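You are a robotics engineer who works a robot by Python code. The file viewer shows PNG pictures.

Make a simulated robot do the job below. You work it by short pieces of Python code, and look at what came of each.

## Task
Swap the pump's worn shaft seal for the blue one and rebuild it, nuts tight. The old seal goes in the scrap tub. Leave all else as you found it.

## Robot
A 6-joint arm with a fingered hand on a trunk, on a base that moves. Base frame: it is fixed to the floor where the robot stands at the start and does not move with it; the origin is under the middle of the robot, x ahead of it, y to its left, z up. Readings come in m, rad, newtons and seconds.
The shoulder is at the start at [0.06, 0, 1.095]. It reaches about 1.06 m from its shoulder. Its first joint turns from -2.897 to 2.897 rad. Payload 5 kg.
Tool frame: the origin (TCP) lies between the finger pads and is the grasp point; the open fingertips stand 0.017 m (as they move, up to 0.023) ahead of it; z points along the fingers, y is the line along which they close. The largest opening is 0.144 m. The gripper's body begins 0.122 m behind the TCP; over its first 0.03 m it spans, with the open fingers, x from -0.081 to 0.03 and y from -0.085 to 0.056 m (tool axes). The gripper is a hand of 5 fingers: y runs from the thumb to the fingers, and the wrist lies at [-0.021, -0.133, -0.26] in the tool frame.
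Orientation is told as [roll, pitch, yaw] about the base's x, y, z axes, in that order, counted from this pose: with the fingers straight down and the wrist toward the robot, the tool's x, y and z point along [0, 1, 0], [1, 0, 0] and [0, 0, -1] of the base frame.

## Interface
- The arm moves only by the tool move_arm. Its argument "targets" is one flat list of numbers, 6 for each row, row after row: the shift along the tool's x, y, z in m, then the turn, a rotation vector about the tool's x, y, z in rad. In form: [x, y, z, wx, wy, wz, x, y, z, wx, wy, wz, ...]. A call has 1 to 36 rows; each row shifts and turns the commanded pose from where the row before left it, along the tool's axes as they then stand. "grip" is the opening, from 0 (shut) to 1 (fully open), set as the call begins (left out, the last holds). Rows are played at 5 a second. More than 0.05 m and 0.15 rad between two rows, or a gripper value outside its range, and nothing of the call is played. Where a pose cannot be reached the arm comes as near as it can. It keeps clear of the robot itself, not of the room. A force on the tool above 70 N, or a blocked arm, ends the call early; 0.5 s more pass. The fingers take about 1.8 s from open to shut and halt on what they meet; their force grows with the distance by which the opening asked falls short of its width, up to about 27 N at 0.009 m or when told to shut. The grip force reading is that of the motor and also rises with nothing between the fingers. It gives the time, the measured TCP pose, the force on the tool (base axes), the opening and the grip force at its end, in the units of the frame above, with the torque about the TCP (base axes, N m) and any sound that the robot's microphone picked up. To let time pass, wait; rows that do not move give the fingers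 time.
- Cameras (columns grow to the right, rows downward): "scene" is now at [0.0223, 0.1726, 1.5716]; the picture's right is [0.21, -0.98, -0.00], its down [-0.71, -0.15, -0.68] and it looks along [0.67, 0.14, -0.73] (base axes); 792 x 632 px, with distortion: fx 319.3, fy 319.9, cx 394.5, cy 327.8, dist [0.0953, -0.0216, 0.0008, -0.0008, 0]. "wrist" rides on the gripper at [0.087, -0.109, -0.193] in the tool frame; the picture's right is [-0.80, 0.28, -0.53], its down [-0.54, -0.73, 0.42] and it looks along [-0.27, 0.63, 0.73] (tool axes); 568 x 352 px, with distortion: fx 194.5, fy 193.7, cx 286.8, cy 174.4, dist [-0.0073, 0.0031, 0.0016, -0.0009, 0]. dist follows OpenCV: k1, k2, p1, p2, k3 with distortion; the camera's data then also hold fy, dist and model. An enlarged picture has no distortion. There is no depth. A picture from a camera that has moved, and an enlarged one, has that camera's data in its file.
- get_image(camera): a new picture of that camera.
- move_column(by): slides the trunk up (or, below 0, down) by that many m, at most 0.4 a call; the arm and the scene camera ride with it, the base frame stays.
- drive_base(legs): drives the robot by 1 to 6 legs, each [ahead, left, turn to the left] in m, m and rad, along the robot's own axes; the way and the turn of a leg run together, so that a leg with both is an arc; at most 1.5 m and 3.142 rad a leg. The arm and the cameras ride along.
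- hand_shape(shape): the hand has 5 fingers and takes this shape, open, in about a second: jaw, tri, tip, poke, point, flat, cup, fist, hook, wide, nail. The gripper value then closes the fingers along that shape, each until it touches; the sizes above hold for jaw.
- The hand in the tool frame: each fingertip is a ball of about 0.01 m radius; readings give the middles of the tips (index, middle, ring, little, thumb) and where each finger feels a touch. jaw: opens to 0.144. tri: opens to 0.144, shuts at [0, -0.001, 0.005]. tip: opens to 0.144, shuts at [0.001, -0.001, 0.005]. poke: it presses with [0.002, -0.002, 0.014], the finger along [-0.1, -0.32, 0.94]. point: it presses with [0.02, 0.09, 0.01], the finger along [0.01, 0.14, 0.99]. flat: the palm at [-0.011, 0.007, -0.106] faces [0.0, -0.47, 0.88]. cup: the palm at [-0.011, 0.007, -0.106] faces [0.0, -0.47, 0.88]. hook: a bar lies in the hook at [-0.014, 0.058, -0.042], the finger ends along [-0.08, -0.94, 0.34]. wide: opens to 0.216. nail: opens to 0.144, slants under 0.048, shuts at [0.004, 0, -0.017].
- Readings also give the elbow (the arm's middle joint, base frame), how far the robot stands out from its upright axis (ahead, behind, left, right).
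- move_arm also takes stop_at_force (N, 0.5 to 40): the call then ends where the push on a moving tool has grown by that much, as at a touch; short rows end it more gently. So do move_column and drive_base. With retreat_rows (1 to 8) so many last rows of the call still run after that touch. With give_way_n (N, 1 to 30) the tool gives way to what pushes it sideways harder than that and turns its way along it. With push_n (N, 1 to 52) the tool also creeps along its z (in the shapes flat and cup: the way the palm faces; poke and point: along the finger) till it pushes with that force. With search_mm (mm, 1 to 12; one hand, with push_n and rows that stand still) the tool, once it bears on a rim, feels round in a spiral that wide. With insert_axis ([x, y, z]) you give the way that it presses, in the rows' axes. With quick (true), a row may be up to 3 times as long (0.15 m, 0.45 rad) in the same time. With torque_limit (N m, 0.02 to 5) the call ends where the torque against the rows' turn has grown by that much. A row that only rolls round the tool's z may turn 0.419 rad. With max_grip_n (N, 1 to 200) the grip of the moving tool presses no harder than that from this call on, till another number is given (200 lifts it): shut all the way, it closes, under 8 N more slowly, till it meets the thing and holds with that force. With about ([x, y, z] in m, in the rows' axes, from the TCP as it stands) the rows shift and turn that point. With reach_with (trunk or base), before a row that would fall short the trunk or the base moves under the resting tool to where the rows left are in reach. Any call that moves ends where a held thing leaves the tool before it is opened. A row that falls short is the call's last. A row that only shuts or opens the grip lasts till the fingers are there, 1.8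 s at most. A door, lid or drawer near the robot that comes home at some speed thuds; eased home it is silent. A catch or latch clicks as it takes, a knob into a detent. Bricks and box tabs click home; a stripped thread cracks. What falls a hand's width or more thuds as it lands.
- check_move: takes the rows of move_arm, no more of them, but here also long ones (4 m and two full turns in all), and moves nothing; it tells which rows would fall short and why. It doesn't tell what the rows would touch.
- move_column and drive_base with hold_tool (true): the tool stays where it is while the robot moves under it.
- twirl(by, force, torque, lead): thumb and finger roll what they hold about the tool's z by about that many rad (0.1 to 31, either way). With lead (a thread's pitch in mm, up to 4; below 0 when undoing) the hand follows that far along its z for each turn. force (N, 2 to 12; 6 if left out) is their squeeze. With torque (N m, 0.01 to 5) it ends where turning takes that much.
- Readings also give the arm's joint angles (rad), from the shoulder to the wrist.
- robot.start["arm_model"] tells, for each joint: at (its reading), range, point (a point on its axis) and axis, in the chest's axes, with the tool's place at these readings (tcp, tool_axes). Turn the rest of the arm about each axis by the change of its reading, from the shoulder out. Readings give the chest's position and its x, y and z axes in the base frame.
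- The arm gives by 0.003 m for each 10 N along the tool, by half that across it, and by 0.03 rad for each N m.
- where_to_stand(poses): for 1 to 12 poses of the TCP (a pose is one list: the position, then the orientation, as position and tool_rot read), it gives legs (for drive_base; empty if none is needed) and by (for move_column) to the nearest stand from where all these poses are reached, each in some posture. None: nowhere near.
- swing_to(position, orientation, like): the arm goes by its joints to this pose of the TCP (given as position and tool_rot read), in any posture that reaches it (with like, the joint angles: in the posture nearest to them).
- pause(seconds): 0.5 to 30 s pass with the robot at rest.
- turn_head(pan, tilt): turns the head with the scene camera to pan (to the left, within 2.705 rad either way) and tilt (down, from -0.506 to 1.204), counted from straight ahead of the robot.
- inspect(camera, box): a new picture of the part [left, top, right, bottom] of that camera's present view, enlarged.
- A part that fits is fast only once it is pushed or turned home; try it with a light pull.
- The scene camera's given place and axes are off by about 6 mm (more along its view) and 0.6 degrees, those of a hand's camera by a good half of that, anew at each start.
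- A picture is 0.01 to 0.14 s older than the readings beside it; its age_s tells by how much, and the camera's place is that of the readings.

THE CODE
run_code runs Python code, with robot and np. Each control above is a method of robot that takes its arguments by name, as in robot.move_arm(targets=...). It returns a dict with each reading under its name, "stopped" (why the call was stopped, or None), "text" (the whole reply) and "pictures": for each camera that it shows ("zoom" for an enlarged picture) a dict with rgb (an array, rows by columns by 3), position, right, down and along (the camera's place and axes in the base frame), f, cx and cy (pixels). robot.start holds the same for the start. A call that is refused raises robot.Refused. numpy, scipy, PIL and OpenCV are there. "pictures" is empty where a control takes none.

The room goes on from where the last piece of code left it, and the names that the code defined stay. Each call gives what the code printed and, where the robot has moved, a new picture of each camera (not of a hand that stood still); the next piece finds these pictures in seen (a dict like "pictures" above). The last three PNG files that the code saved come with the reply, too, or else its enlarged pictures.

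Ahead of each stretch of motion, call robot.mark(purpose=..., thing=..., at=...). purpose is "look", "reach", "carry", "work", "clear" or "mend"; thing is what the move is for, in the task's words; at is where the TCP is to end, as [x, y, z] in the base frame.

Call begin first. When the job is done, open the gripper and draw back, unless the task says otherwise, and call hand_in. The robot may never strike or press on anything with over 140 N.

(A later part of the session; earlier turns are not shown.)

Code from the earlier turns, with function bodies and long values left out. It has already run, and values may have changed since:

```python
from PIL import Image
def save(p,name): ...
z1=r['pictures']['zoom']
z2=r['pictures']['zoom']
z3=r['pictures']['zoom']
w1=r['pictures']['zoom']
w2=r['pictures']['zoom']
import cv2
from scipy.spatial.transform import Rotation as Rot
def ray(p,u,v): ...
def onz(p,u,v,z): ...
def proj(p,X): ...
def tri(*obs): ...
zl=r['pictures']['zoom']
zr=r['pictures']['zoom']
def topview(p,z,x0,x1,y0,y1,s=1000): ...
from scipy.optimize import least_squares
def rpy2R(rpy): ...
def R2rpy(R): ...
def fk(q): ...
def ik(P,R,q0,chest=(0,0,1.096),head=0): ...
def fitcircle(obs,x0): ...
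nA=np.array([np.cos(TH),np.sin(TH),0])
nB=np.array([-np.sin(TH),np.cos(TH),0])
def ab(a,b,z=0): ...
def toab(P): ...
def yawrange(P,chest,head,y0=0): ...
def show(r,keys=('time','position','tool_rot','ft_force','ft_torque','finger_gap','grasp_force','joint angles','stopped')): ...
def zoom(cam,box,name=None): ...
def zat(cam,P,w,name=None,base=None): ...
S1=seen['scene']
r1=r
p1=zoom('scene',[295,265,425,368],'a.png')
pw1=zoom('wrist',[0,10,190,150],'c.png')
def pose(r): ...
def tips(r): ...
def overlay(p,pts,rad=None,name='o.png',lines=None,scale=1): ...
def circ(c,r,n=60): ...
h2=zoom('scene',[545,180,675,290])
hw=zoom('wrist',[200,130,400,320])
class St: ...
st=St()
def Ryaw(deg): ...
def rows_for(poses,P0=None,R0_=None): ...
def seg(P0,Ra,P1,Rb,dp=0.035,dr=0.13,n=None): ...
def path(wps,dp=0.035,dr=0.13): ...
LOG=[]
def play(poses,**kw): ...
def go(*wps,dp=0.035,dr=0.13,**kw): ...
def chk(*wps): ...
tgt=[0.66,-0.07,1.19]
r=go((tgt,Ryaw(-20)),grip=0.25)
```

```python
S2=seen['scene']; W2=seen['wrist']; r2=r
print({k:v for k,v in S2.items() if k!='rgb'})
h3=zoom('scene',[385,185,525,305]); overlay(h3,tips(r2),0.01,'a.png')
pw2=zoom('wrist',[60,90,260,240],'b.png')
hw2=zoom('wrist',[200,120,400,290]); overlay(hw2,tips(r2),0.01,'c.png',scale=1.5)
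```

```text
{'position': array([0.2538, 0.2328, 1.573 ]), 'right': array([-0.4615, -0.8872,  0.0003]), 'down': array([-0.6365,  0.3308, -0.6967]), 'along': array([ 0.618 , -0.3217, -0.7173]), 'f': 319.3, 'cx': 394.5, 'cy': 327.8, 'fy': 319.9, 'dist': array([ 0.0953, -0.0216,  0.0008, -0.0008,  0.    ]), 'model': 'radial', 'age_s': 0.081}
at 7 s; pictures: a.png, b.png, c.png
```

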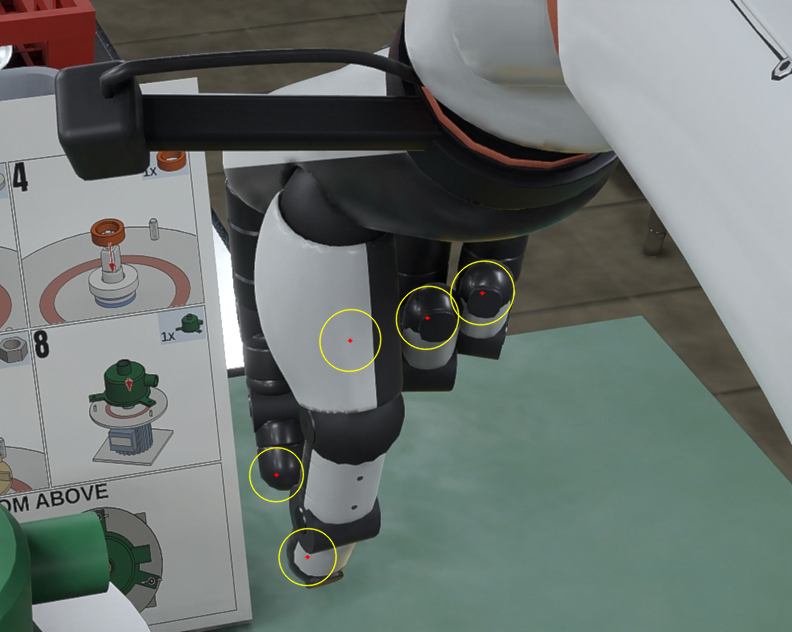

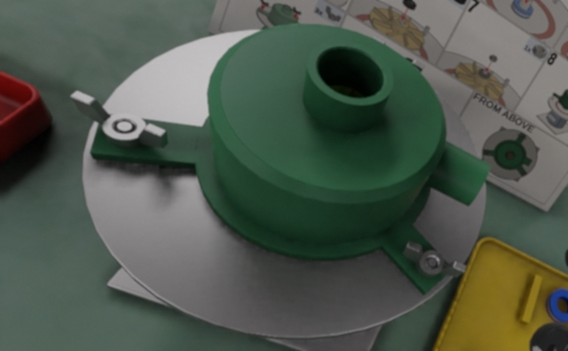

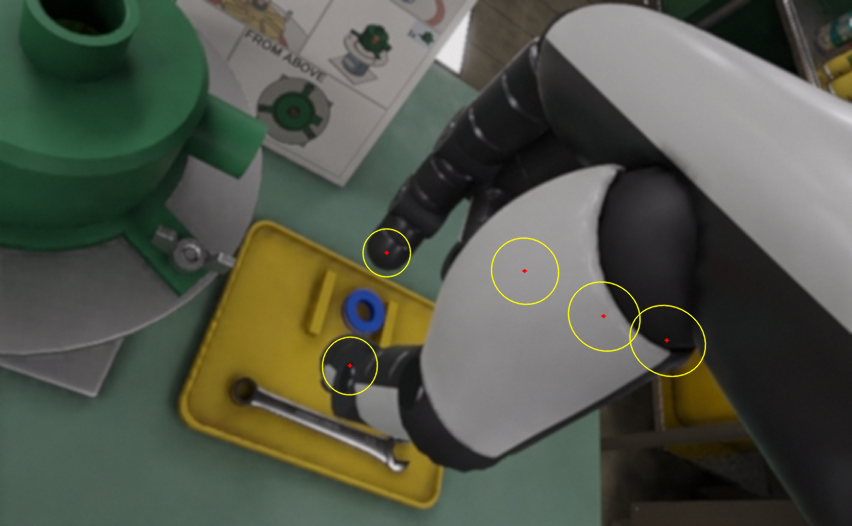

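```python
sh2=zoom('scene',[255,190,435,333]); shw2=zoom('wrist',[125,0,345,185])
tr2=zoom('scene',[405,295,525,385]); trw2=zoom('wrist',[210,180,330,290])
p2=zoom('scene',[295,265,425,368])
# rectify sheet
A=np.array([0.9665,0.2,0.914]);B=np.array([0.8794,-0.2049,0.914]);Ct=np.array([1.1141,0.1675,1.1712])
e1=(B-A)/np.linalg.norm(B-A); e2=(Ct-A)/np.linalg.norm(Ct-A)
def sheetP(i,j,s=2000): return A+np.multiply.outer((np.array(i)/s-0.02),e1)+np.multiply.outer((0.32-np.array(j)/s),e2)
def rect(p):
    I,J=np.meshgrid(np.arange(920),np.arange(680))
    uv=proj(p,sheetP(I.ravel(),J.ravel())).reshape(680,920,2).astype(np.float32)
    return cv2.remap(p['rgb'],uv[...,0],uv[...,1],cv2.INTER_CUBIC)
V=[z1,sh2,w1,pw1,shw2,W2]
RI=[rect(p) for p in V]
Image.fromarray(np.vstack([np.hstack(RI[:3]),np.hstack(RI[3:])])).resize((1380,680)).save('a.png')
save(tr2,'b.png'); save(trw2,'c.png')
```

```text
at 7 s; pictures: a.png, b.png, c.png
```

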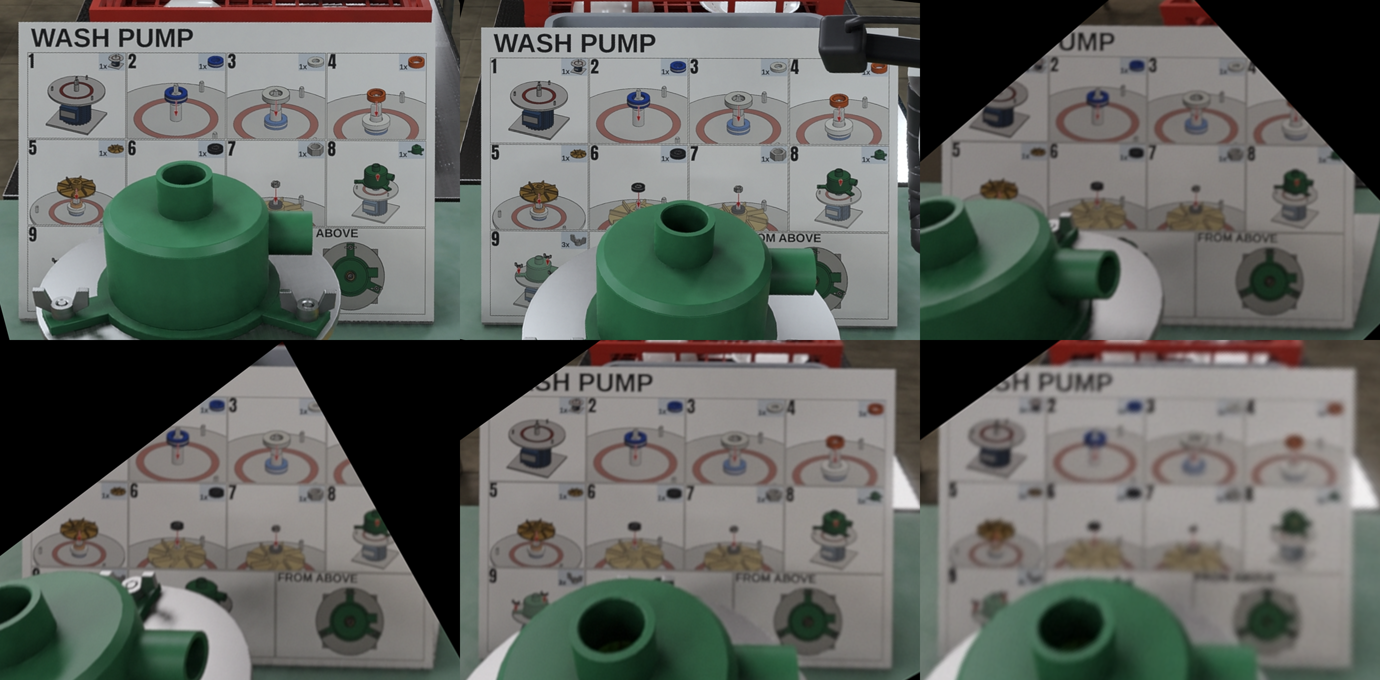

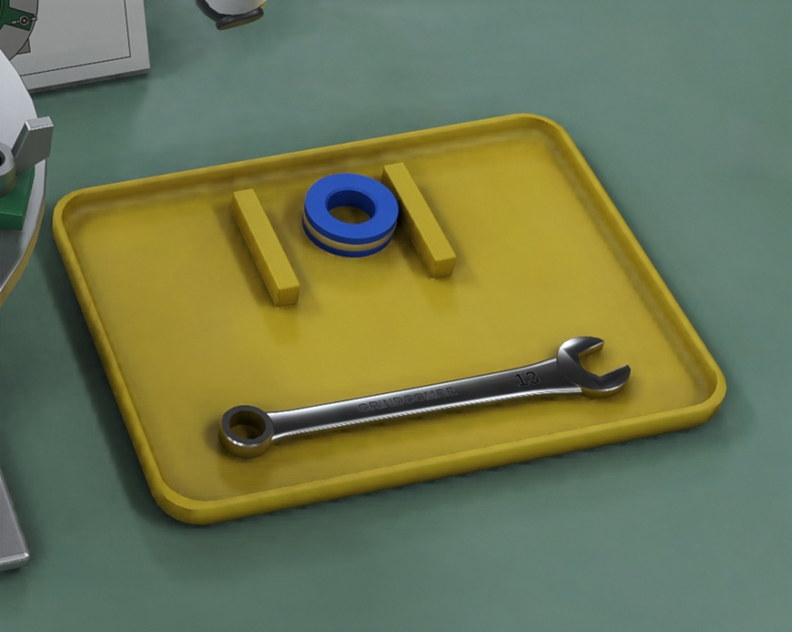

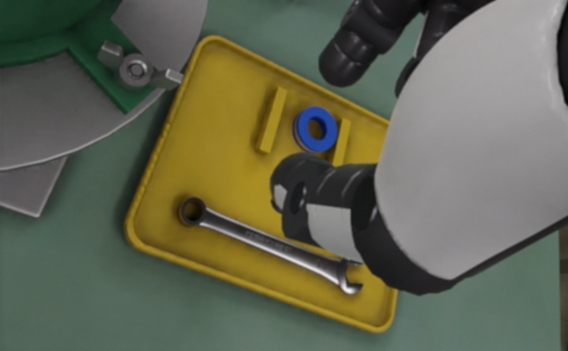

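```python
OBS=[]  # (pic, id, u, v, sigma)
FIX={}  # id -> (xyz, sigma)
def camof(p): return 'scene' if p['rgb'].shape[1]>700 else 'wrist'
REF=cv2.cvtColor(RI[1],cv2.COLOR_RGB2GRAY).astype(np.float32)
PATCH=[(230,85),(330,88),(150,190),(230,140),(355,205),(425,135),(550,205),(620,138),(755,215),(270,305),(470,305),(670,305),(420,305),(620,305),(755,375),(810,305),(150,385),(230,305),(265,135),(470,135),(665,138),(75,305)]
def match_sheet(p,thr=0.85,sig=0.5):
    G=cv2.cvtColor(rect(p),cv2.COLOR_RGB2GRAY).astype(np.float32); n=0
    for k,(i,j) in enumerate(PATCH):
        h=30; s=24
        T=cv2.GaussianBlur(REF,(0,0),1.5)[j-h:j+h+1,i-h:i+h+1]
        if j-h-s<0 or i-h-s<0: continue
        Wd=cv2.GaussianBlur(G,(0,0),1.0)[j-h-s:j+h+s+1,i-h-s:i+h+s+1]
        M=cv2.matchTemplate(Wd,T,cv2.TM_CCOEFF_NORMED); y,x=np.unravel_index(M.argmax(),M.shape)
        if M[y,x]<thr or not(0<x<2*s and 0<y<2*s): continue
        if Wd[y:y+2*h+1,x:x+2*h+1].min()<1: continue
        dx=0.5*(M[y,x-1]-M[y,x+1])/(M[y,x-1]-2*M[y,x]+M[y,x+1]); dy=0.5*(M[y-1,x]-M[y+1,x])/(M[y-1,x]-2*M[y,x]+M[y+1,x])
        u,v=proj(p,sheetP(i+x-s+dx,j+y-s+dy))[0]
        OBS.append((p,'sh%d'%k,u,v,sig)); n+=1
    return n
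print([match_sheet(p) for p in V[:5]])
def add(id,*obs,sig=1.0):
    for p,u,v in obs: OBS.append((p,id,u,v,sig))
add('inlet',(z2,422,67),(p1,362,88),(w1,305,41),(pw1,203,46),(pw2,350,71),sig=1.5)
add('nutL',(p1,140,409),(w1,173,62),(pw1,20,88),(pw2,124,126)); add('nutL',(zl,376,314),sig=3)
add('nutR',(p1,659,315),(w1,335,221),(pw1,315,267),(pw2,432,262),(trw2,136,69)); add('nutR',(zr,460,322),sig=3)
add('seal',(z3,412,230),(w2,328,151),(tr2,351,205),(trw2,317,128))
add('ring',(z3,180,331),(w2,171,138),(tr2,245,422),(trw2,191,210))
add('rib1a',(z3,296,262),(w2,263,135),(tr2,288,289),(trw2,265,150),sig=1.5)
add('rib1b',(z3,315,176),(w2,307,106),(tr2,243,192),(trw2,283,90),sig=1.5)
add('baseFL',(z2,110,507),(w1,131,213),(pw1,45,282),(pw2,108,284),sig=1.5)
add('ti2s',(h3,279,470),sig=3); FIX['ti2s']=(tips(r2)[0],0.0015)
add('ti2w',(hw2,388/1.5,250/1.5),sig=1); FIX['ti2w']=(tips(r2)[0],0.0012)
add('ti1s',(h2,122,268),sig=3); FIX['ti1s']=(tips(r1)[0],0.002)
CAL={'scene':np.zeros(6),'wrist':np.zeros(6)}
def fix(p,c=None,dv=None):
    c=CAL[camof(p)] if c is None else c
    if dv is not None: c=c+dv
    M=np.stack([p['right'],p['down'],p['along']],1); U,_,Vt=np.linalg.svd(M); M=U@Vt
    M2=M@Rot.from_rotvec(c[3:]).as_matrix()
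    q=dict(p); q['position']=np.array(p['position'])+M@c[:3]; q['right'],q['down'],q['along']=M2.T; return q
PTS={}
def BA(verbose=True):
    ids=sorted({o[1] for o in OBS}); 
    ids=[i for i in ids if i in FIX or len({tuple(np.round(o[0]['position'],2)) for o in OBS if o[1]==i})>1]
    O=[o for o in OBS if o[1] in ids]
    vk=lambda p:tuple(np.round(p['position'],4))
    views=sorted({vk(o[0]) for o in O}); pics={id(o[0]):o[0] for o in O}
    X0=[FIX[i][0] if i in FIX and not np.isnan(FIX[i][0]).any() else tri(*[(fix(o[0]),o[2],o[3]) for o in O if o[1]==i])[0] for i in ids]
    grp={k:[o for o in O if id(o[0])==k] for k in pics}
    gi={k:([ids.index(o[1]) for o in g],np.array([[o[2],o[3]] for o in g]),np.array([o[4] for o in g])) for k,g in grp.items()}
    nv=len(views); sv=np.array([.0004]*3+[.0012]*3)
    def f(x,det=False):
        c={'scene':x[:6],'wrist':x[6:12]}; dv=x[12:12+6*nv].reshape(-1,6); X=x[12+6*nv:].reshape(-1,3); out=[]
        for k,p in pics.items():
            ii,uv,s=gi[k]; q=fix(p,c[camof(p)],dv[views.index(vk(p))]); e=(proj(q,X[ii])-uv)/s[:,None]; out.append(e.ravel())
            if det:
                for o,ee in zip(grp[k],e):
                    if np.abs(ee).max()>2.5: print('  big',o[1],camof(p),round(o[2]),round(o[3]),ee.round(1))
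        out.append(x[:6]/np.array([.004,.004,.007,.007,.007,.007])); out.append(x[6:12]/np.array([.003,.003,.004,.005,.005,.005])); out.append((dv/sv).ravel())
        for i in FIX:
            if i in ids: out.append(np.nan_to_num((X[ids.index(i)]-FIX[i][0])/FIX[i][1]))
        return np.concatenate(out)
    s=least_squares(f,np.r_[CAL['scene'],CAL['wrist'],np.zeros(6*nv),np.ravel(X0)],loss='soft_l1',x_scale=0.001)
    x=s.x; CAL['scene']=x[:6]; CAL['wrist']=x[6:12]
    sd=np.sqrt(np.diag(np.linalg.inv(s.jac.T@s.jac)))
    X=x[12+6*nv:].reshape(-1,3); SD=sd[12+6*nv:].reshape(-1,3)
    for i,xx,ss in zip(ids,X,SD):
        PTS[i]=xx
        if verbose and not i.startswith('sh'): print(i,xx,ss)
    f(x,True); print(CAL,sd[:12],'rms',np.sqrt(np.mean(s.fun**2)))
BA()
```

```text
[22, 22, 13, 8, 21]
baseFL [0.7047 0.1773 0.9047] [0.0021 0.0018 0.0029]
inlet [0.7752 0.0596 1.1592] [0.0019 0.0015 0.0022]
nutL [0.7556 0.163  1.0671] [0.0018 0.0016 0.0024]
nutR [ 0.7116 -0.0243  1.0663] [0.0014 0.0014 0.0021]
rib1a [ 0.7221 -0.1747  0.9136] [0.0019 0.0018 0.0027]
rib1b [ 0.7776 -0.1895  0.9156] [0.002  0.0018 0.0027]
ring [ 0.6704 -0.1198  0.913 ] [0.0015 0.0016 0.0023]
seal [ 0.7488 -0.2258  0.916 ] [0.0017 0.0018 0.0026]
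ti1s [ 0.609  -0.2968  1.2613] [0.0015 0.0019 0.002 ]
ti2s [ 0.6838 -0.0749  1.1839] [0.0013 0.0013 0.0013]
ti2w [ 0.6837 -0.0766  1.1848] [0.001  0.0013 0.0013]
  big nutL wrist 20 88 [2.6 0.5]
{'scene': array([-0.0008,  0.0003, -0.0045, -0.0033, -0.0044,  0.0063]), 'wrist': array([ 0.0004,  0.0005, -0.0002, -0.001 ,  0.0005, -0.0014])} [0.0017 0.0018 0.0025 0.0023 0.0024 0.0026 0.0013 0.0011 0.0022 0.0023 0.0024 0.0025] rms 0.39322320491711804
at 7 s; pictures: none, as the robot has not moved
```

```python
nr2=zat('scene',PTS['nutR'],24,base=fix(S2)); nl2=zat('scene',PTS['nutL'],24,base=fix(S2))
save(nr2,'a.png'); save(nl2,'b.png')
P1=fix(p1);Z2=fix(z2);PW2=fix(pw2);PW1=fix(pw1);W1z=fix(w1)
print('plate',fitcircle([(P1,[(63,350),(80,430),(150,505),(250,552),(400,570),(550,530),(650,450),(700,370),(708,300),(680,235),(100,250)]),(Z2,[(138,255),(200,350),(400,408),(580,362),(619,295),(600,250),(160,185)]),(PW2,[(82,170),(100,240),(170,303),(280,333),(400,315),(486,200),(130,70),(200,37)])],[.775,.06,1.05,.12]))
print('cov top outer',fitcircle([(P1,[(188,185),(230,260),(370,293),(500,255),(552,165)]),(Z2,[(268,135),(320,180),(420,203),(510,192)]),(PW2,[(208,110),(250,165),(340,203),(410,195)])],[.775,.06,1.13,.06]))
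print('cov bottom',fitcircle([(P1,[(215,345),(270,400),(380,426),(480,402),(545,340)]),(Z2,[(255,245),(300,290),(400,316),(470,303)]),(PW2,[(215,170),(260,222),(330,240),(390,222)])],[.775,.06,1.06,.06]))
print('inlet',fitcircle([(P1,[(299,90),(425,85),(362,52),(365,128)]),(Z2,[(377,66),(470,70),(422,43),(424,93)]),(PW2,[(307,65),(393,78),(345,42),(355,104)])],[.775,.06,1.16,.02]))
print('outlet end',tri((W1z,387,180),(PW1,374,207)), onz(PW2,478,186,1.105))
print('nutB',tri((W1z,381,125),(PW1,343,115)))
```

```text
plate (array([0.7779, 0.0594, 1.0468, 0.1248]), np.float64(0.0038502234675412694))
cov top outer (array([0.7776, 0.0587, 1.1236, 0.0667]), np.float64(0.003338507284080916))
cov bottom (array([0.7788, 0.0593, 1.0565, 0.0658]), np.float64(0.002637966087981572))
inlet (array([0.7753, 0.0589, 1.1592, 0.022 ]), np.float64(0.0020619060439845023))
outlet end (array([ 0.7563, -0.0441,  1.1093]), [0.0009, 0.0009]) [ 0.7605 -0.0389  1.105 ]
nutB (array([0.8722, 0.0266, 1.0747]), [0.0026, 0.0026])
at 7 s; pictures: a.png, b.png
```

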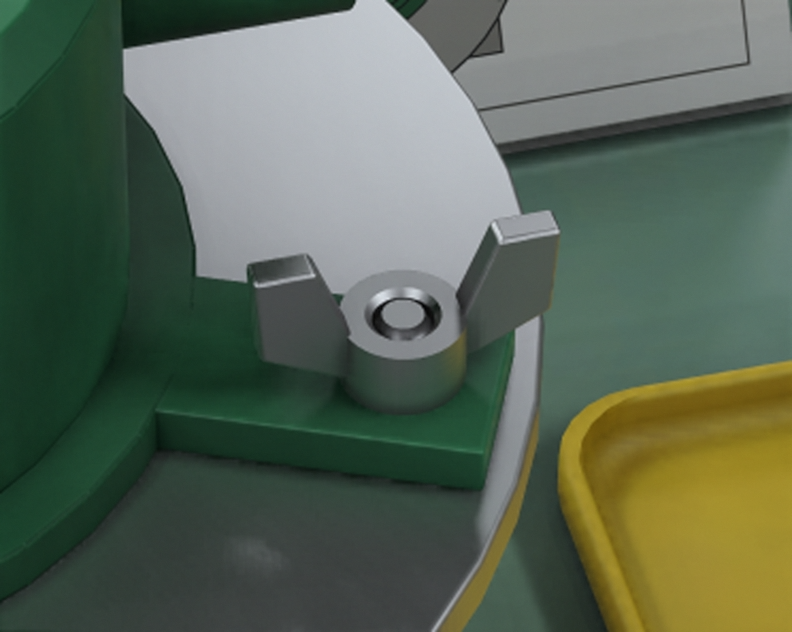

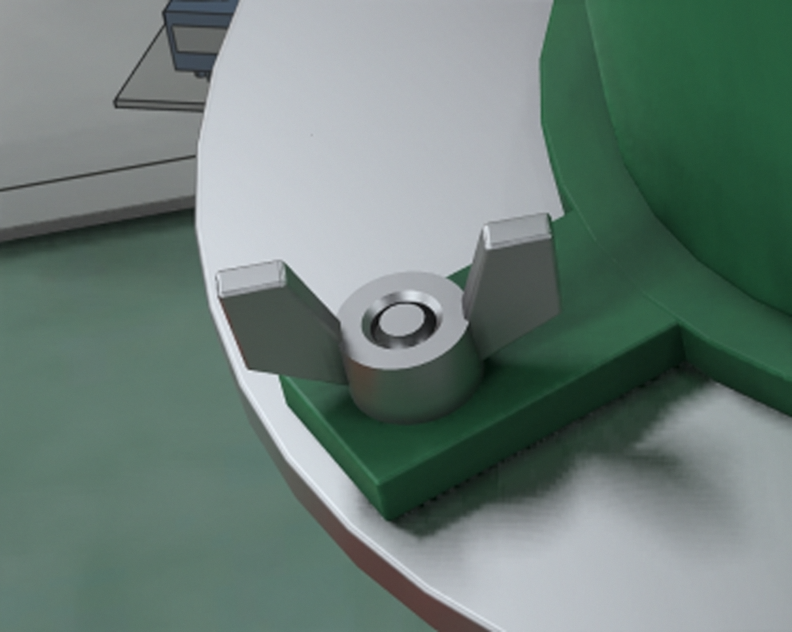

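```python
add('nutR',(nr2,402,314),sig=3); add('nutL',(nl2,402,320),sig=3)
add('Rw1',(nr2,281,270),(zr,369,224),sig=4); add('Rw2',(nr2,526,226),(zr,607,285),sig=4)
add('Lw1',(nl2,252,277),(zl,285,222),sig=4); add('Lw2',(nl2,518,231),(zl,493,274),sig=4)
add('Rlug',(nr2,481,457),(zr,462,460),sig=4); add('Rlugb',(nr2,482,488),(zr,450,493),sig=4)
add('Llug',(nl2,380,487),(zl,293,421),sig=4); add('Llugb',(nl2,388,520),(zl,290,457),sig=4)
BA()
for n in 'RL':
    d=PTS[n+'w2']-PTS[n+'w1']; print(n,np.degrees(np.arctan2(d[1],d[0])),np.linalg.norm(d),(PTS[n+'w2']+PTS[n+'w1'])/2)
def wingnut(c,ang,H=0.011,Rh=0.0088):
    c=np.array(c); u=np.array([np.cos(ang),np.sin(ang),0]); v=np.array([-u[1],u[0],0]); z=np.array([0,0,1.]); L=[circ(c,Rh),circ(c-z*H,Rh),circ(c,0.004)]
    for s in(1,-1):
        for t in(1,-1):
            L.append([c+s*r*u+t*0.0022*v+z*(h-H) for r,h in[(0.008,0.003),(0.022,0.010),(0.022,0.0245),(0.014,0.0245),(0.008,0.011)]])
    return L
d=PTS['Rw2']-PTS['Rw1']; aR=np.arctan2(d[1],d[0]); d=PTS['Lw2']-PTS['Lw1']; aL=np.arctan2(d[1],d[0])
overlay(fix(nr2),None,name='a.png',lines=wingnut(PTS['nutR'],aR))
overlay(fix(nl2),None,name='b.png',lines=wingnut(PTS['nutL'],aL))
```

```text
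Llug [0.738  0.1737 1.0569] [0.0034 0.0016 0.0035]
Llugb [0.7401 0.1735 1.0481] [0.0034 0.0016 0.0036]
Lw1 [0.7598 0.1797 1.0799] [0.0036 0.0016 0.0035]
Lw2 [0.7517 0.1458 1.0797] [0.0035 0.0016 0.0034]
Rlug [ 0.6909 -0.0258  1.0562] [0.0027 0.0017 0.0031]
Rlugb [ 0.6908 -0.0259  1.0499] [0.0027 0.0017 0.0031]
Rw1 [ 0.715  -0.0072  1.0799] [0.0029 0.0017 0.003 ]
Rw2 [ 0.7073 -0.0414  1.0793] [0.0028 0.0017 0.0029]
baseFL [0.7048 0.1773 0.9048] [0.0021 0.0018 0.0029]
inlet [0.7752 0.0595 1.1592] [0.0019 0.0015 0.0022]
nutL [0.7557 0.163  1.0672] [0.0018 0.0015 0.0023]
nutR [ 0.7116 -0.0243  1.0664] [0.0014 0.0014 0.0021]
rib1a [ 0.7222 -0.1747  0.9135] [0.0019 0.0018 0.0027]
rib1b [ 0.7776 -0.1895  0.9155] [0.002  0.0018 0.0026]
ring [ 0.6704 -0.1198  0.9129] [0.0015 0.0016 0.0023]
seal [ 0.7488 -0.2258  0.9159] [0.0017 0.0018 0.0026]
ti1s [ 0.609  -0.2968  1.2613] [0.0015 0.0019 0.002 ]
ti2s [ 0.6838 -0.0749  1.1839] [0.0013 0.0013 0.0013]
ti2w [ 0.6837 -0.0766  1.1848] [0.001  0.0013 0.0013]
  big nutL wrist 20 88 [2.7 0.5]
{'scene': array([-0.0007,  0.0003, -0.0045, -0.0032, -0.0045,  0.0064]), 'wrist': array([ 0.0005,  0.0004, -0.0001, -0.001 ,  0.0003, -0.0013])} [0.0016 0.0017 0.0023 0.0022 0.0023 0.0026 0.0013 0.0011 0.0021 0.0022 0.0023 0.0025] rms 0.37437777853189813
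R -102.60399577732767 0.03506817998459153 [ 0.7112 -0.0243  1.0796]
L -103.37670554194993 0.034787770652797825 [0.7558 0.1628 1.0798]
at 7 s; pictures: a.png, b.png
```

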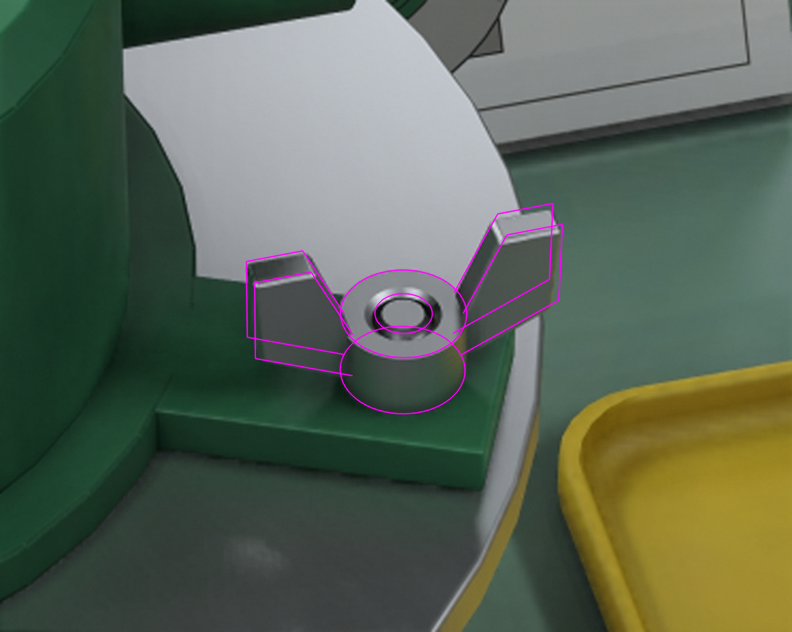

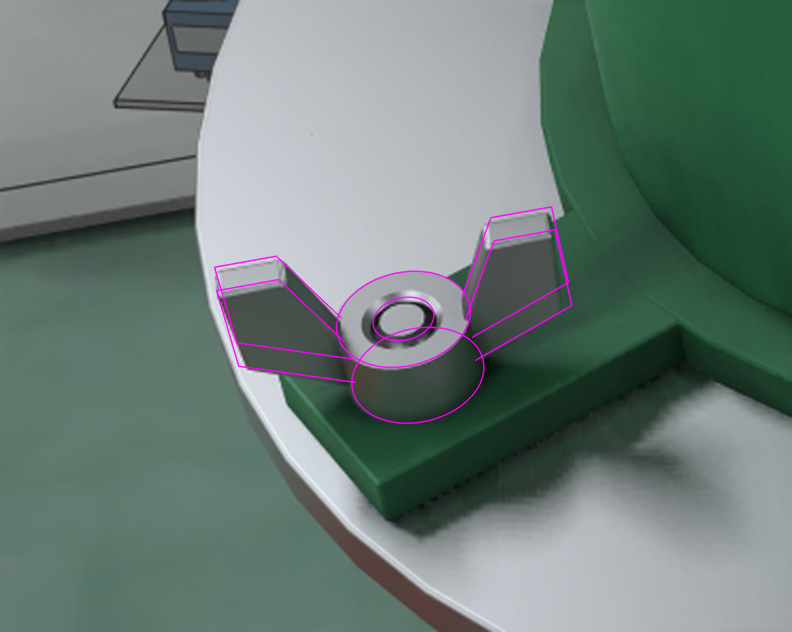

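```python
Z=np.array([0,0,1.])
def U(deg): return np.array([np.cos(np.radians(deg)),np.sin(np.radians(deg)),0])
def lean(R,toward_deg,ang_deg):
    # tilt the hand so that its upper part leans toward that direction
    return Rot.from_rotvec(np.cross(Z,U(toward_deg))*np.radians(ang_deg)).as_matrix()@R
NR=PTS['nutR'].copy(); NL=PTS['nutL'].copy()
robot.mark(purpose="reach",thing="right wing nut",at=[0.61,-0.07,1.10])
r=robot.hand_shape(shape="point"); print(r['fingertips'],r['finger_gap'])
TIP=np.array(r['fingertips'][0])
Rr=lean(Ryaw(10),195,5)
Pt=NR+0.021*U(205)+Z*0.033
print(Pt-Rr@TIP, chk((Pt-Rr@TIP,Rr)))
r=go((Pt-Rr@TIP+Z*0.04,Rr),(Pt-Rr@TIP,Rr,0.02)); print(r['text']); print(tips(r)[0],Pt)
```

```text
[[0.02, 0.0947, -0.0026], [-0.0145, -0.0123, -0.0741], [-0.0346, -0.014, -0.0864], [-0.0523, -0.0141, -0.0894], [0.0273, 0.0454, -0.0381]] 0.0
[ 0.6034 -0.0692  1.0884] would fall short: row 1 (row 1: the arm would meet the robot's body; short by 0.032 m and 0.14 rad; the last pose is in reach with the trunk moved by 0.05 m; with reach_with the robot looks for a place from which the rows are in reach)
fingertips at the last pose, as now bent (base frame): [[0.692, -0.032, 1.1], [0.588, -0.086, 1.162], [0.589, -0.107, 1.173], [0.59, -0.124, 1.176], [0.641, -0.034, 1.131]]
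time: 9.7
position: [0.6197, -0.0665, 1.1466]
tool_rot: [0.006, -0.068, 0.031]
ft_force: [0.1, 0.1, 1.0]
ft_torque: [-0.01, -0.04, 0.0]
finger_gap: 0.1364
grasp_force: 0.1
shape: point
fingertips: [[0.0204, 0.0892, -0.0003], [-0.0145, -0.0097, -0.0821], [-0.0346, -0.0143, -0.0888], [-0.052, -0.0142, -0.0953], [0.0254, 0.0436, -0.0381]]
joint angles: [0.497, -0.483, 0.0, 2.22, 0.3, 1.101, -1.299]
elbow: [0.1621, 0.1776, 1.4283]
out of reach, approached as far as the arm can: row 4 (row 4: the arm would meet the robot's body; short by 0.007 m and 0.035 rad)
joints allow a turn about the tool's z of: [4.538, -1.396]
trunk travel left (down, up): [-0.504, 0.086]
robot x, y, heading: [0.2036, 0.1058, -0.232]
stands out: [0.542, 0.319, 0.319, 0.319]
chest position: [0.2009, 0.1076, 1.0956]
chest axes: [[0.9732, -0.23, 0.0], [0.23, 0.9732, -0.0003], [0.0001, 0.0003, 1.0]]
head pan, tilt: [-0.248, 0.799]
[ 0.708  -0.0434  1.1531] [ 0.6926 -0.0332  1.0994]
at 10 s; pictures: scene, wrist
```

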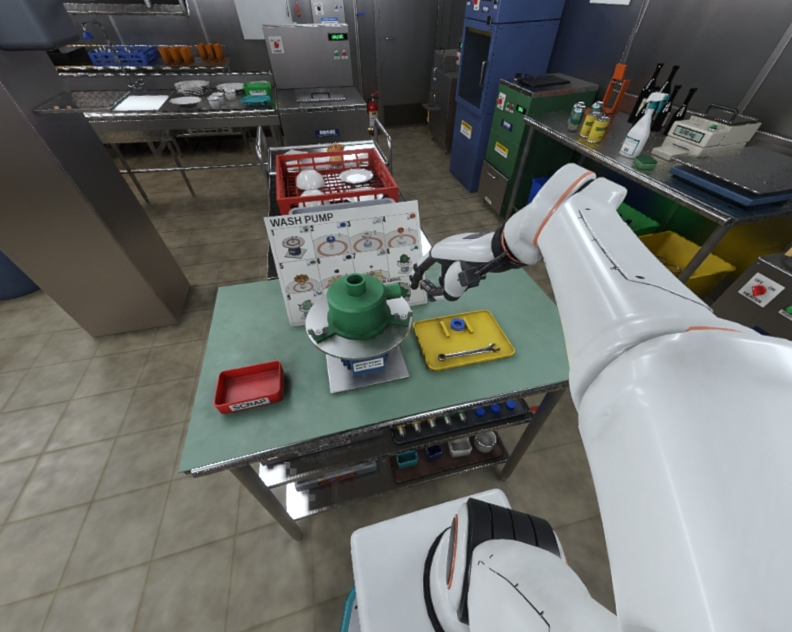

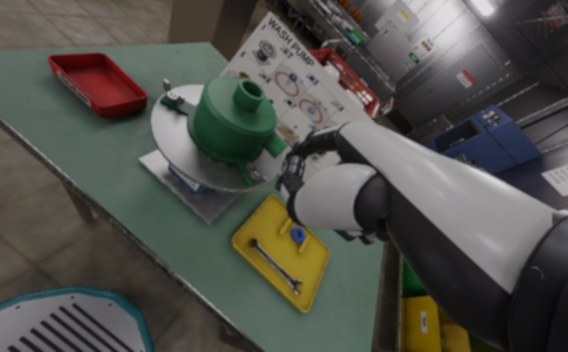

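```python
r3=r; S3=seen['scene']; W3=seen['wrist']
st.P,st.R=pose(r)
print(robot.check_move(targets=[0,0,0,0,0,0]))
print(tips(r))
TIP=np.array(r['fingertips'][0])
def ok(*wps):
    t=chk(*wps); return t.startswith('every row'),t
for back in (0,0.05,0.1):
  for dz in (0,-0.06,-0.12,0.06):
    sh=nA*back-Z*dz
    res=[]
    for nm,P,R in (('Rcrank',NR+0.02*U(170)+Z*0.006-Rr@TIP,Rr),('tray',ab(0.67,0.0,0.915),Ryaw(-13)),('pump',ab(0.742,0.233,1.06),Ryaw(-13)),('nR',NR,Ryaw(-50))):
        o,t=ok((P+sh,R)); res.append((nm,o))
    print(back,dz,res)
```

```text
{'stopped': None, 'text': 'every row is in reach\nfingertips at the last pose, as now bent (base frame): [[0.708, -0.046, 1.152], [0.605, -0.084, 1.227], [0.601, -0.105, 1.234], [0.601, -0.122, 1.239], [0.66, -0.042, 1.187]]', 'every row is in reach': '', 'fingertips at the last pose, as now bent (base frame)': [[0.708, -0.046, 1.152], [0.605, -0.084, 1.227], [0.601, -0.105, 1.234], [0.601, -0.122, 1.239], [0.66, -0.042, 1.187]], 'pictures': {}}
[[ 0.708  -0.0434  1.1531]
 [ 0.6049 -0.082   1.2278]
 [ 0.6005 -0.1022  1.234 ]
 [ 0.6007 -0.1197  1.2404]
 [ 0.6598 -0.0401  1.1877]]
0 0 [('Rcrank', False), ('tray', True), ('pump', True), ('nR', True)]
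0 -0.06 [('Rcrank', False), ('tray', True), ('pump', True), ('nR', True)]
0 -0.12 [('Rcrank', False), ('tray', True), ('pump', True), ('nR', True)]
0 0.06 [('Rcrank', False), ('tray', True), ('pump', True), ('nR', True)]
0.05 0 [('Rcrank', True), ('tray', True), ('pump', True), ('nR', True)]
0.05 -0.06 [('Rcrank', True), ('tray', True), ('pump', True), ('nR', True)]
0.05 -0.12 [('Rcrank', True), ('tray', True), ('pump', True), ('nR', True)]
0.05 0.06 [('Rcrank', True), ('tray', True), ('pump', True), ('nR', True)]
0.1 0 [('Rcrank', True), ('tray', True), ('pump', True), ('nR', True)]
0.1 -0.06 [('Rcrank', True), ('tray', True), ('pump', True), ('nR', True)]
0.1 -0.12 [('Rcrank', True), ('tray', True), ('pump', True), ('nR', True)]
0.1 0.06 [('Rcrank', True), ('tray', True), ('pump', True), ('nR', True)]
at 10 s; pictures: scene, wrist
```

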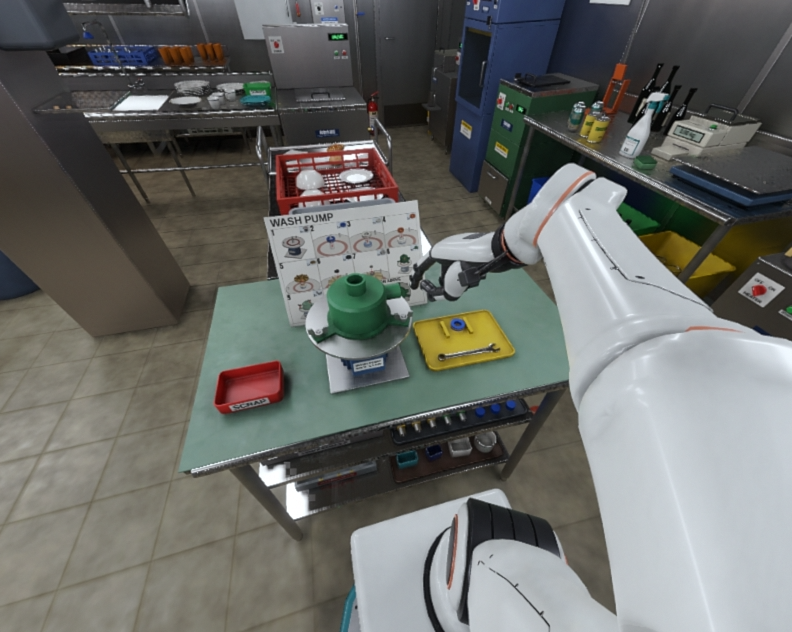

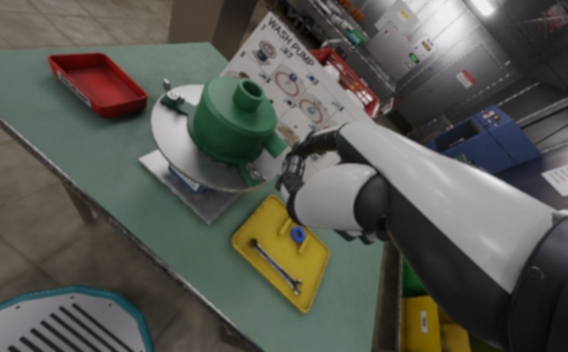

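```python
h4=zoom('scene',[385,215,505,315]); overlay(fix(h4),tips(r3),0.009,'a.png')
hw3=zoom('wrist',[230,100,400,250]); overlay(fix(hw3),tips(r3),0.009,'b.png',scale=1.5)
def toolgrid(p,r,x=0.01,name='c.png',scale=1):
    P,R=pose(r); L=[]
    for y in np.arange(-0.1,0.101,0.02): L.append([P+R@np.array([x,y,z]) for z in np.linspace(-0.16,0.02,5)])
    for z in np.arange(-0.16,0.021,0.02): L.append([P+R@np.array([x,y,z]) for y in np.linspace(-0.1,0.1,5)])
    overlay(fix(p),[P+R@np.array([x,0,0])],None,name,lines=L,scale=scale)
toolgrid(h4,r3,0.02)
```

```text
at 10 s; pictures: a.png, b.png, c.png
```

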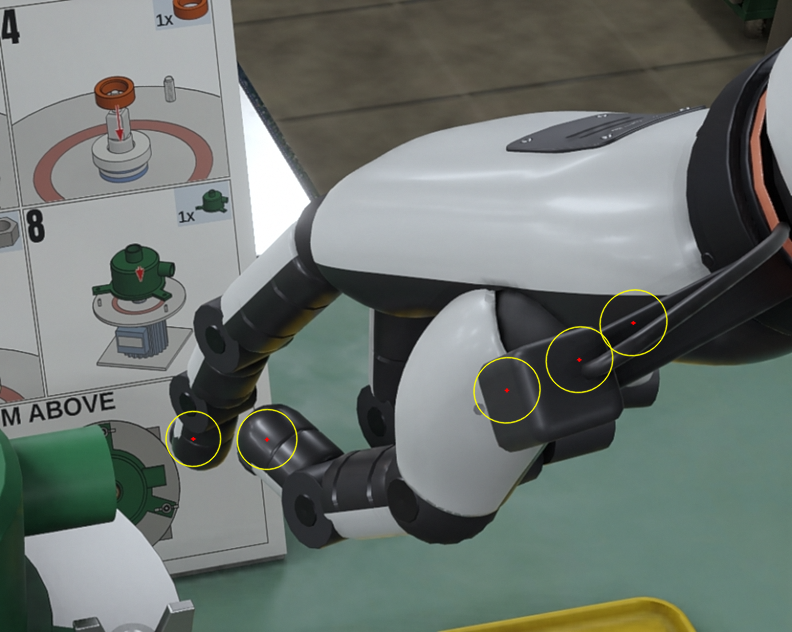

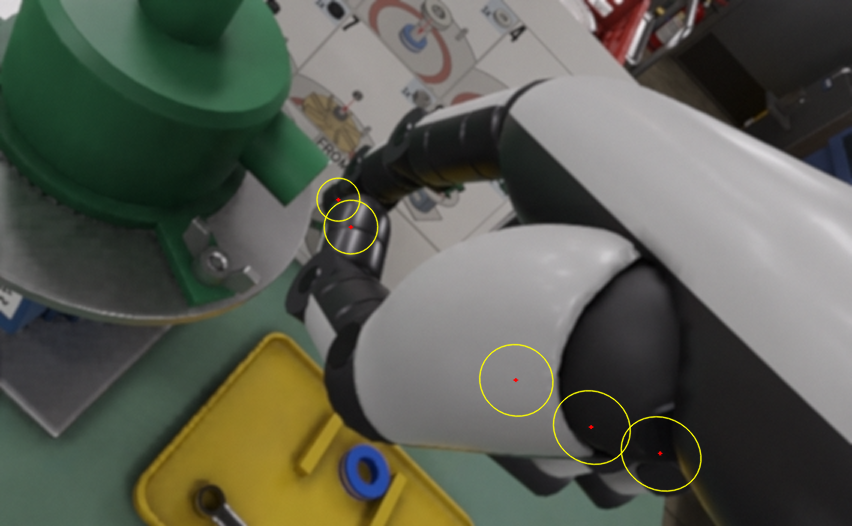

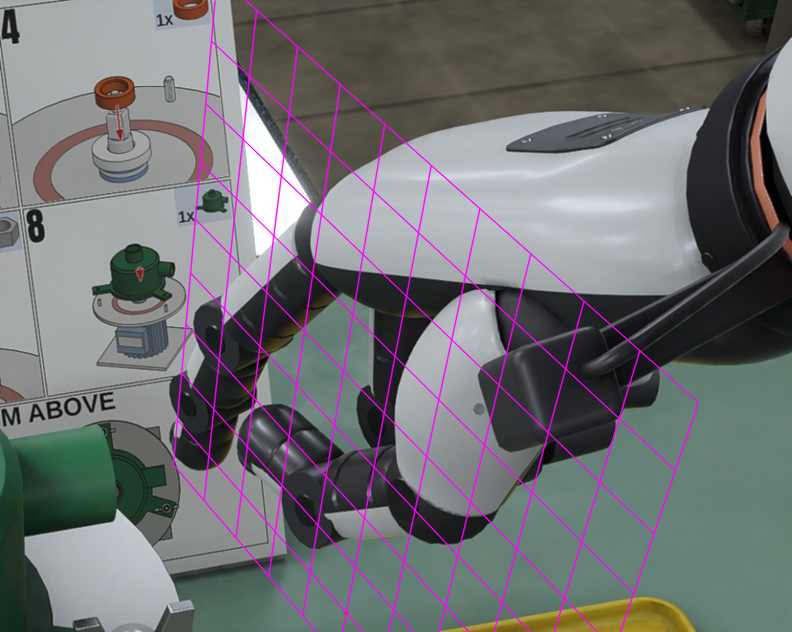

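```python
def totool(r,X): P,R=pose(r); return (np.array(X)-P)@R
F3=fix(h3); FW=fix(hw2)
def onplane(p,r,u,v,x):
    P,R=pose(r); o,d=ray(p,u,v); o=(o-P)@R; d=d@R; return (o+d*(x-o[0])/d[0]).round(4)
print('idx DIP',onplane(FW,r2,422/1.5,205/1.5,0.004),'PIP',onplane(FW,r2,468/1.5,150/1.5,0.008),'MCP',onplane(FW,r2,555/1.5,75/1.5,0.015))
for nm,a,b in (('thIP',(340,525),(368,392)),('thMCP',(352,425),(452,415)),('thCMC',(335,215),(650,235))):
    X,e=tri((F3,*a),(FW,b[0]/1.5,b[1]/1.5)); print(nm,totool(r2,X),e)
toolgrid(hw2,r2,0.005,'a.png',1.5)
```

```text
idx DIP [ 0.004   0.0336 -0.0214] PIP [ 0.008   0.0419 -0.0523] MCP [ 0.015   0.036  -0.1027]
thIP [-0.0019 -0.0404 -0.0165] [0.0014, 0.0014]
thMCP [ 0.0024 -0.0561 -0.07  ] [0.0001, 0.0001]
thCMC [ 0.0069 -0.0294 -0.1284] [0.0008, 0.0008]
at 10 s; pictures: a.png
```

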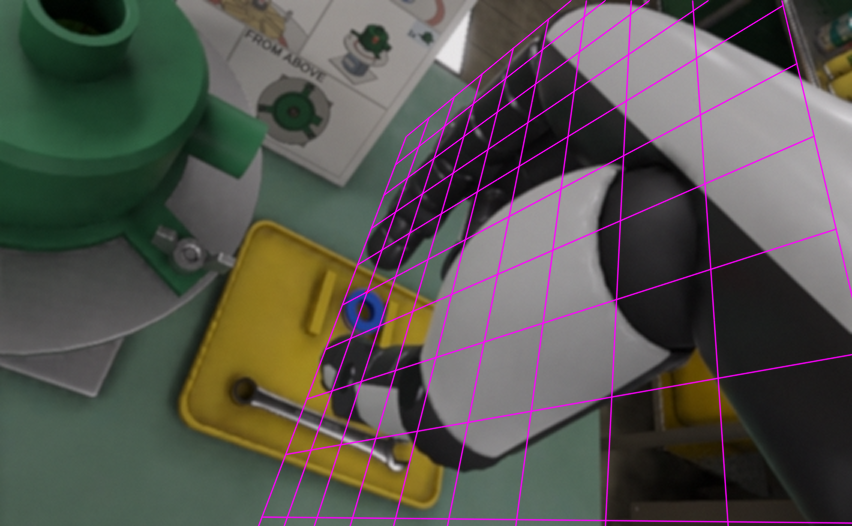

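```python
PC=np.array([0.7755,0.0595,1.048])
NB=np.array([0.876,0.031,1.067])
def caps(shape,g=0.036):
    d=(g-0.036)/2; C=[]
    def ch(pts,rs):
        for a,b,ra,rb in zip(pts[:-1],pts[1:],rs[:-1],rs[1:]):
            for t in np.linspace(0,1,6): C.append(np.r_[np.array(a)*(1-t)+np.array(b)*t,ra*(1-t)+rb*t])
    if shape=='point':
        ch([(0.02,0.089,0),(0.02,0.087,-0.021),(0.02,0.078,-0.054),(0.02,0.04,-0.10)],[.0095,.012,.0125,.014])
        ch([(0.025,0.044,-0.038),(0.025,0.018,-0.029),(0.02,-0.025,-0.05),(0.007,-0.03,-0.128)],[.011,.013,.018,.026])
    else:
        ch([(0.001,0.0244+d,0.006),(0.004,0.0336+.85*d,-0.021),(0.008,0.042+.55*d,-0.052),(0.015,0.04,-0.10)],[.0095,.012,.0125,.014])
        ch([(0.001,-0.027-d,0.004),(-0.002,-0.040-.85*d,-0.0165),(0.002,-0.056-.5*d,-0.07),(0.007,-0.03,-0.128)],[.011,.014,.018,.026])
    for x,dz in ((-0.011,0),(-0.035,-0.006),(-0.057,-0.012)):
        ch([(x,0.04,-0.10+dz),(x,0.04,-0.052+dz),(x,0.01,-0.045+dz),(x,-0.008,-0.07+dz)],[.014,.012,.012,.01])
    for x in (0.012,-0.02,-0.06): ch([(x,0.035,-0.105),(x*0.6-0.01,-0.06,-0.17),(-0.021,-0.133,-0.26)],[.02,.03,.05])
    ch([(0.087,-0.109,-0.195),(0,-0.1,-0.21)],[.022,.015])
    return np.array(C)
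def sd_cyl(X,c,ax,R,h0,h1):
    d=X-c; h=d@ax; rr=np.linalg.norm(d-np.outer(h,ax),axis=1)
    a=rr-R; b=np.maximum(h0-h,h-h1); return np.hypot(np.maximum(a,0),np.maximum(b,0))+np.minimum(np.maximum(a,b),0)
def obst(X,cover=True):
    D={'plate':sd_cyl(X,PC,Z,0.125,-0.008,0),'motor':sd_cyl(X,PC,Z,0.075,-0.15,0),'table':X[:,2]-0.90}
    if cover:
        D['cover']=sd_cyl(X,PC,Z,0.066,0,0.08); D['inlet']=sd_cyl(X,PC,Z,0.022,0,0.112); D['pipe']=sd_cyl(X,PC+Z*0.061,-nB,0.017,0,0.106)
    n=np.cross(e1,e2); n*=-np.sign(n@nA); s=(X-A)@e1; t=(X-A)@e2
    D['sheet']=np.sqrt(np.maximum(np.maximum(-s,s-0.42),0)**2+np.maximum(t-0.3,0)**2+((X-A)@n)**2)
    return D
def clear(P,R,shape,g=0.036,cover=True,skip=()):
    C=caps(shape,g); X=C[:,:3]@R.T+P
    D={k:(v-C[:,3]).min() for k,v in obst(X,cover).items() if k not in skip}
    k=min(D,key=D.get); return round(float(D[k]),4),k
def crank_clear(N,R,rad=0.020):
    return min(clear(N+rad*U(a)+Z*0.006-R@TIP,R,'point') for a in range(0,360,15))
for yaw in (-30,-10,25,40,55):
    for ln in (0,8):
        R=lean(Ryaw(yaw),185,ln)
        print('R',yaw,ln,crank_clear(NR,R),ok((NR+0.02*U(170)+Z*0.006-R@TIP,R))[0])
print('pinch R',[(y,clear(NR+Z*0.003,Ryaw(y),'tip',0.024)) for y in range(-130,20,15)])
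print('pinch L',[(y,clear(NL+Z*0.003,Ryaw(y),'tip',0.024)) for y in range(-230,-90,15)])
```

```text
R -30 0 (-0.0004, 'pipe') False
R -30 8 (0.0033, 'pipe') False
R -10 0 (-0.0003, 'pipe') True
R -10 8 (0.0033, 'pipe') False
R 25 0 (-0.0015, 'pipe') False
R 25 8 (0.0023, 'pipe') False
R 40 0 (-0.0027, 'pipe') True
R 40 8 (0.0015, 'pipe') False
R 55 0 (-0.004, 'pipe') True
R 55 8 (0.0005, 'pipe') False
pinch R [(-130, (-0.0226, 'cover')), (-115, (-0.0211, 'cover')), (-100, (-0.0165, 'cover')), (-85, (-0.0078, 'cover')), (-70, (0.0029, 'pipe')), (-55, (-0.0045, 'pipe')), (-40, (-0.0123, 'pipe')), (-25, (-0.0213, 'pipe')), (-10, (-0.0203, 'pipe')), (5, (-0.0171, 'pipe'))]
pinch L [(-230, (-0.0157, 'cover')), (-215, (-0.0063, 'cover')), (-200, (0.0062, 'cover')), (-185, (0.0067, 'plate')), (-170, (0.0067, 'plate')), (-155, (0.0067, 'plate')), (-140, (0.0051, 'cover')), (-125, (-0.0034, 'cover')), (-110, (-0.0093, 'cover')), (-95, (-0.0125, 'cover'))]
at 10 s; pictures: scene, wrist
```

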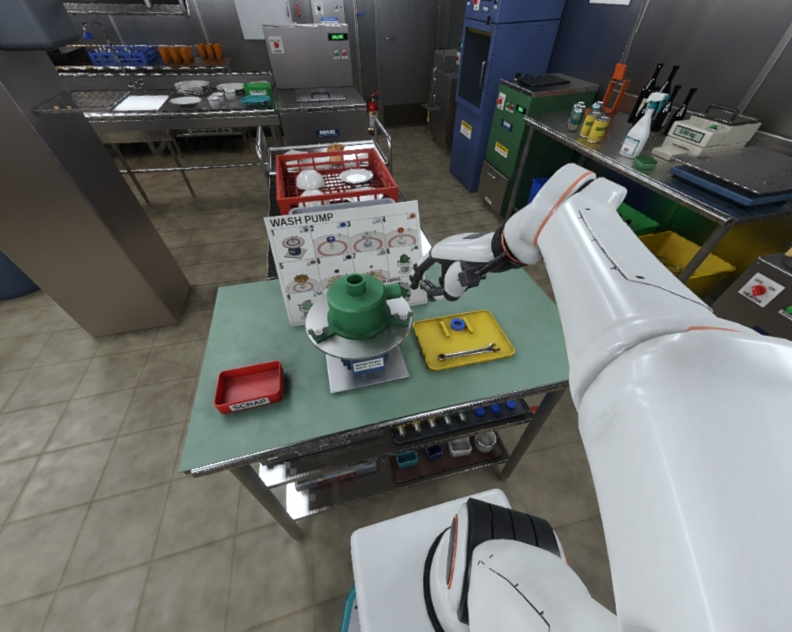

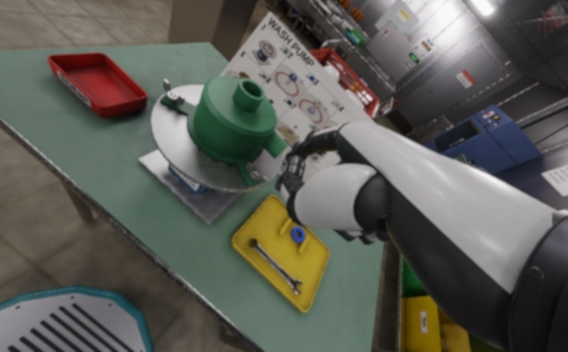

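```python
def pipe_lines(zc,R,L,ang=-103.1):
    u=U(ang); v=np.cross(Z,u); t=np.linspace(0,2*np.pi,40); c=np.array([PC[0],PC[1],zc])
    ring=lambda s:c+u*s+R*(np.outer(np.cos(t),v)+np.outer(np.sin(t),Z))
    return [ring(L),ring(0.066)]
Ls=pipe_lines(1.108,0.016,0.104)+[circ(PC,0.125),circ(PC+Z*0.008,0.066),circ(PC+Z*0.077,0.066),circ(PC+Z*0.111,0.022)]
overlay(fix(p2),[NB],None,'a.png',lines=Ls); overlay(fix(pw1),[NB],None,'b.png',lines=Ls,scale=1.5); overlay(fix(w1),[NB],None,'c.png',lines=Ls,scale=1.5)
def Rt(yaw,beta=0,alpha=0):
    # beta>0: upper part of the hand leans to the little-finger side (-x); alpha>0: leans to the thumb side (-y)
    return lean(lean(Ryaw(yaw),yaw-90,beta),yaw+180,alpha)
for b in (0,20,35,50):
    print('pinch R',b,[(y,clear(NR+Z*0.010-Rt(y,b)@[0,0,0.005],Rt(y,b),'tip',0.022)[0]) for y in range(-130,20,15)])
for b in (0,20,35,50):
    print('pinch L',b,[(y,clear(NL+Z*0.010-Rt(y,b)@[0,0,0.005],Rt(y,b),'tip',0.022)[0]) for y in range(-245,-80,15)])
```

```text
pinch R 0 [(-130, -0.0176), (-115, -0.0159), (-100, -0.0134), (-85, -0.0044), (-70, 0.0017), (-55, -0.0056), (-40, -0.0128), (-25, -0.0169), (-10, -0.0161), (5, -0.0134)]
pinch R 20 [(-130, -0.0175), (-115, -0.0118), (-100, -0.0002), (-85, 0.0114), (-70, 0.0108), (-55, 0.0039), (-40, -0.0032), (-25, -0.0102), (-10, -0.0159), (5, -0.0174)]
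pinch R 35 [(-130, -0.0171), (-115, -0.004), (-100, 0.0062), (-85, 0.0143), (-70, 0.0159), (-55, 0.0099), (-40, 0.0033), (-25, -0.0039), (-10, -0.0114), (5, -0.0174)]
pinch R 50 [(-130, -0.0124), (-115, -0.0002), (-100, 0.009), (-85, 0.0147), (-70, 0.0188), (-55, 0.0141), (-40, 0.0083), (-25, 0.0017), (-10, -0.0055), (5, -0.0117)]
pinch L 0 [(-245, -0.0155), (-230, -0.0122), (-215, -0.003), (-200, 0.0082), (-185, 0.0187), (-170, 0.0187), (-155, 0.0171), (-140, 0.0075), (-125, -0.0006), (-110, -0.0066), (-95, -0.0096)]
pinch L 20 [(-245, -0.0106), (-230, 0.0012), (-215, 0.0125), (-200, 0.0191), (-185, 0.0191), (-170, 0.0191), (-155, 0.0191), (-140, 0.0191), (-125, 0.0148), (-110, 0.0061), (-95, -0.0022)]
pinch L 35 [(-245, -0.0025), (-230, 0.0073), (-215, 0.0149), (-200, 0.0194), (-185, 0.0194), (-170, 0.0194), (-155, 0.0194), (-140, 0.0194), (-125, 0.0174), (-110, 0.0128), (-95, 0.0051)]
pinch L 50 [(-245, 0.0008), (-230, 0.01), (-215, 0.0151), (-200, 0.0196), (-185, 0.0196), (-170, 0.0196), (-155, 0.0196), (-140, 0.0196), (-125, 0.0174), (-110, 0.0145), (-95, 0.0089)]
at 10 s; pictures: a.png, b.png, c.png
```

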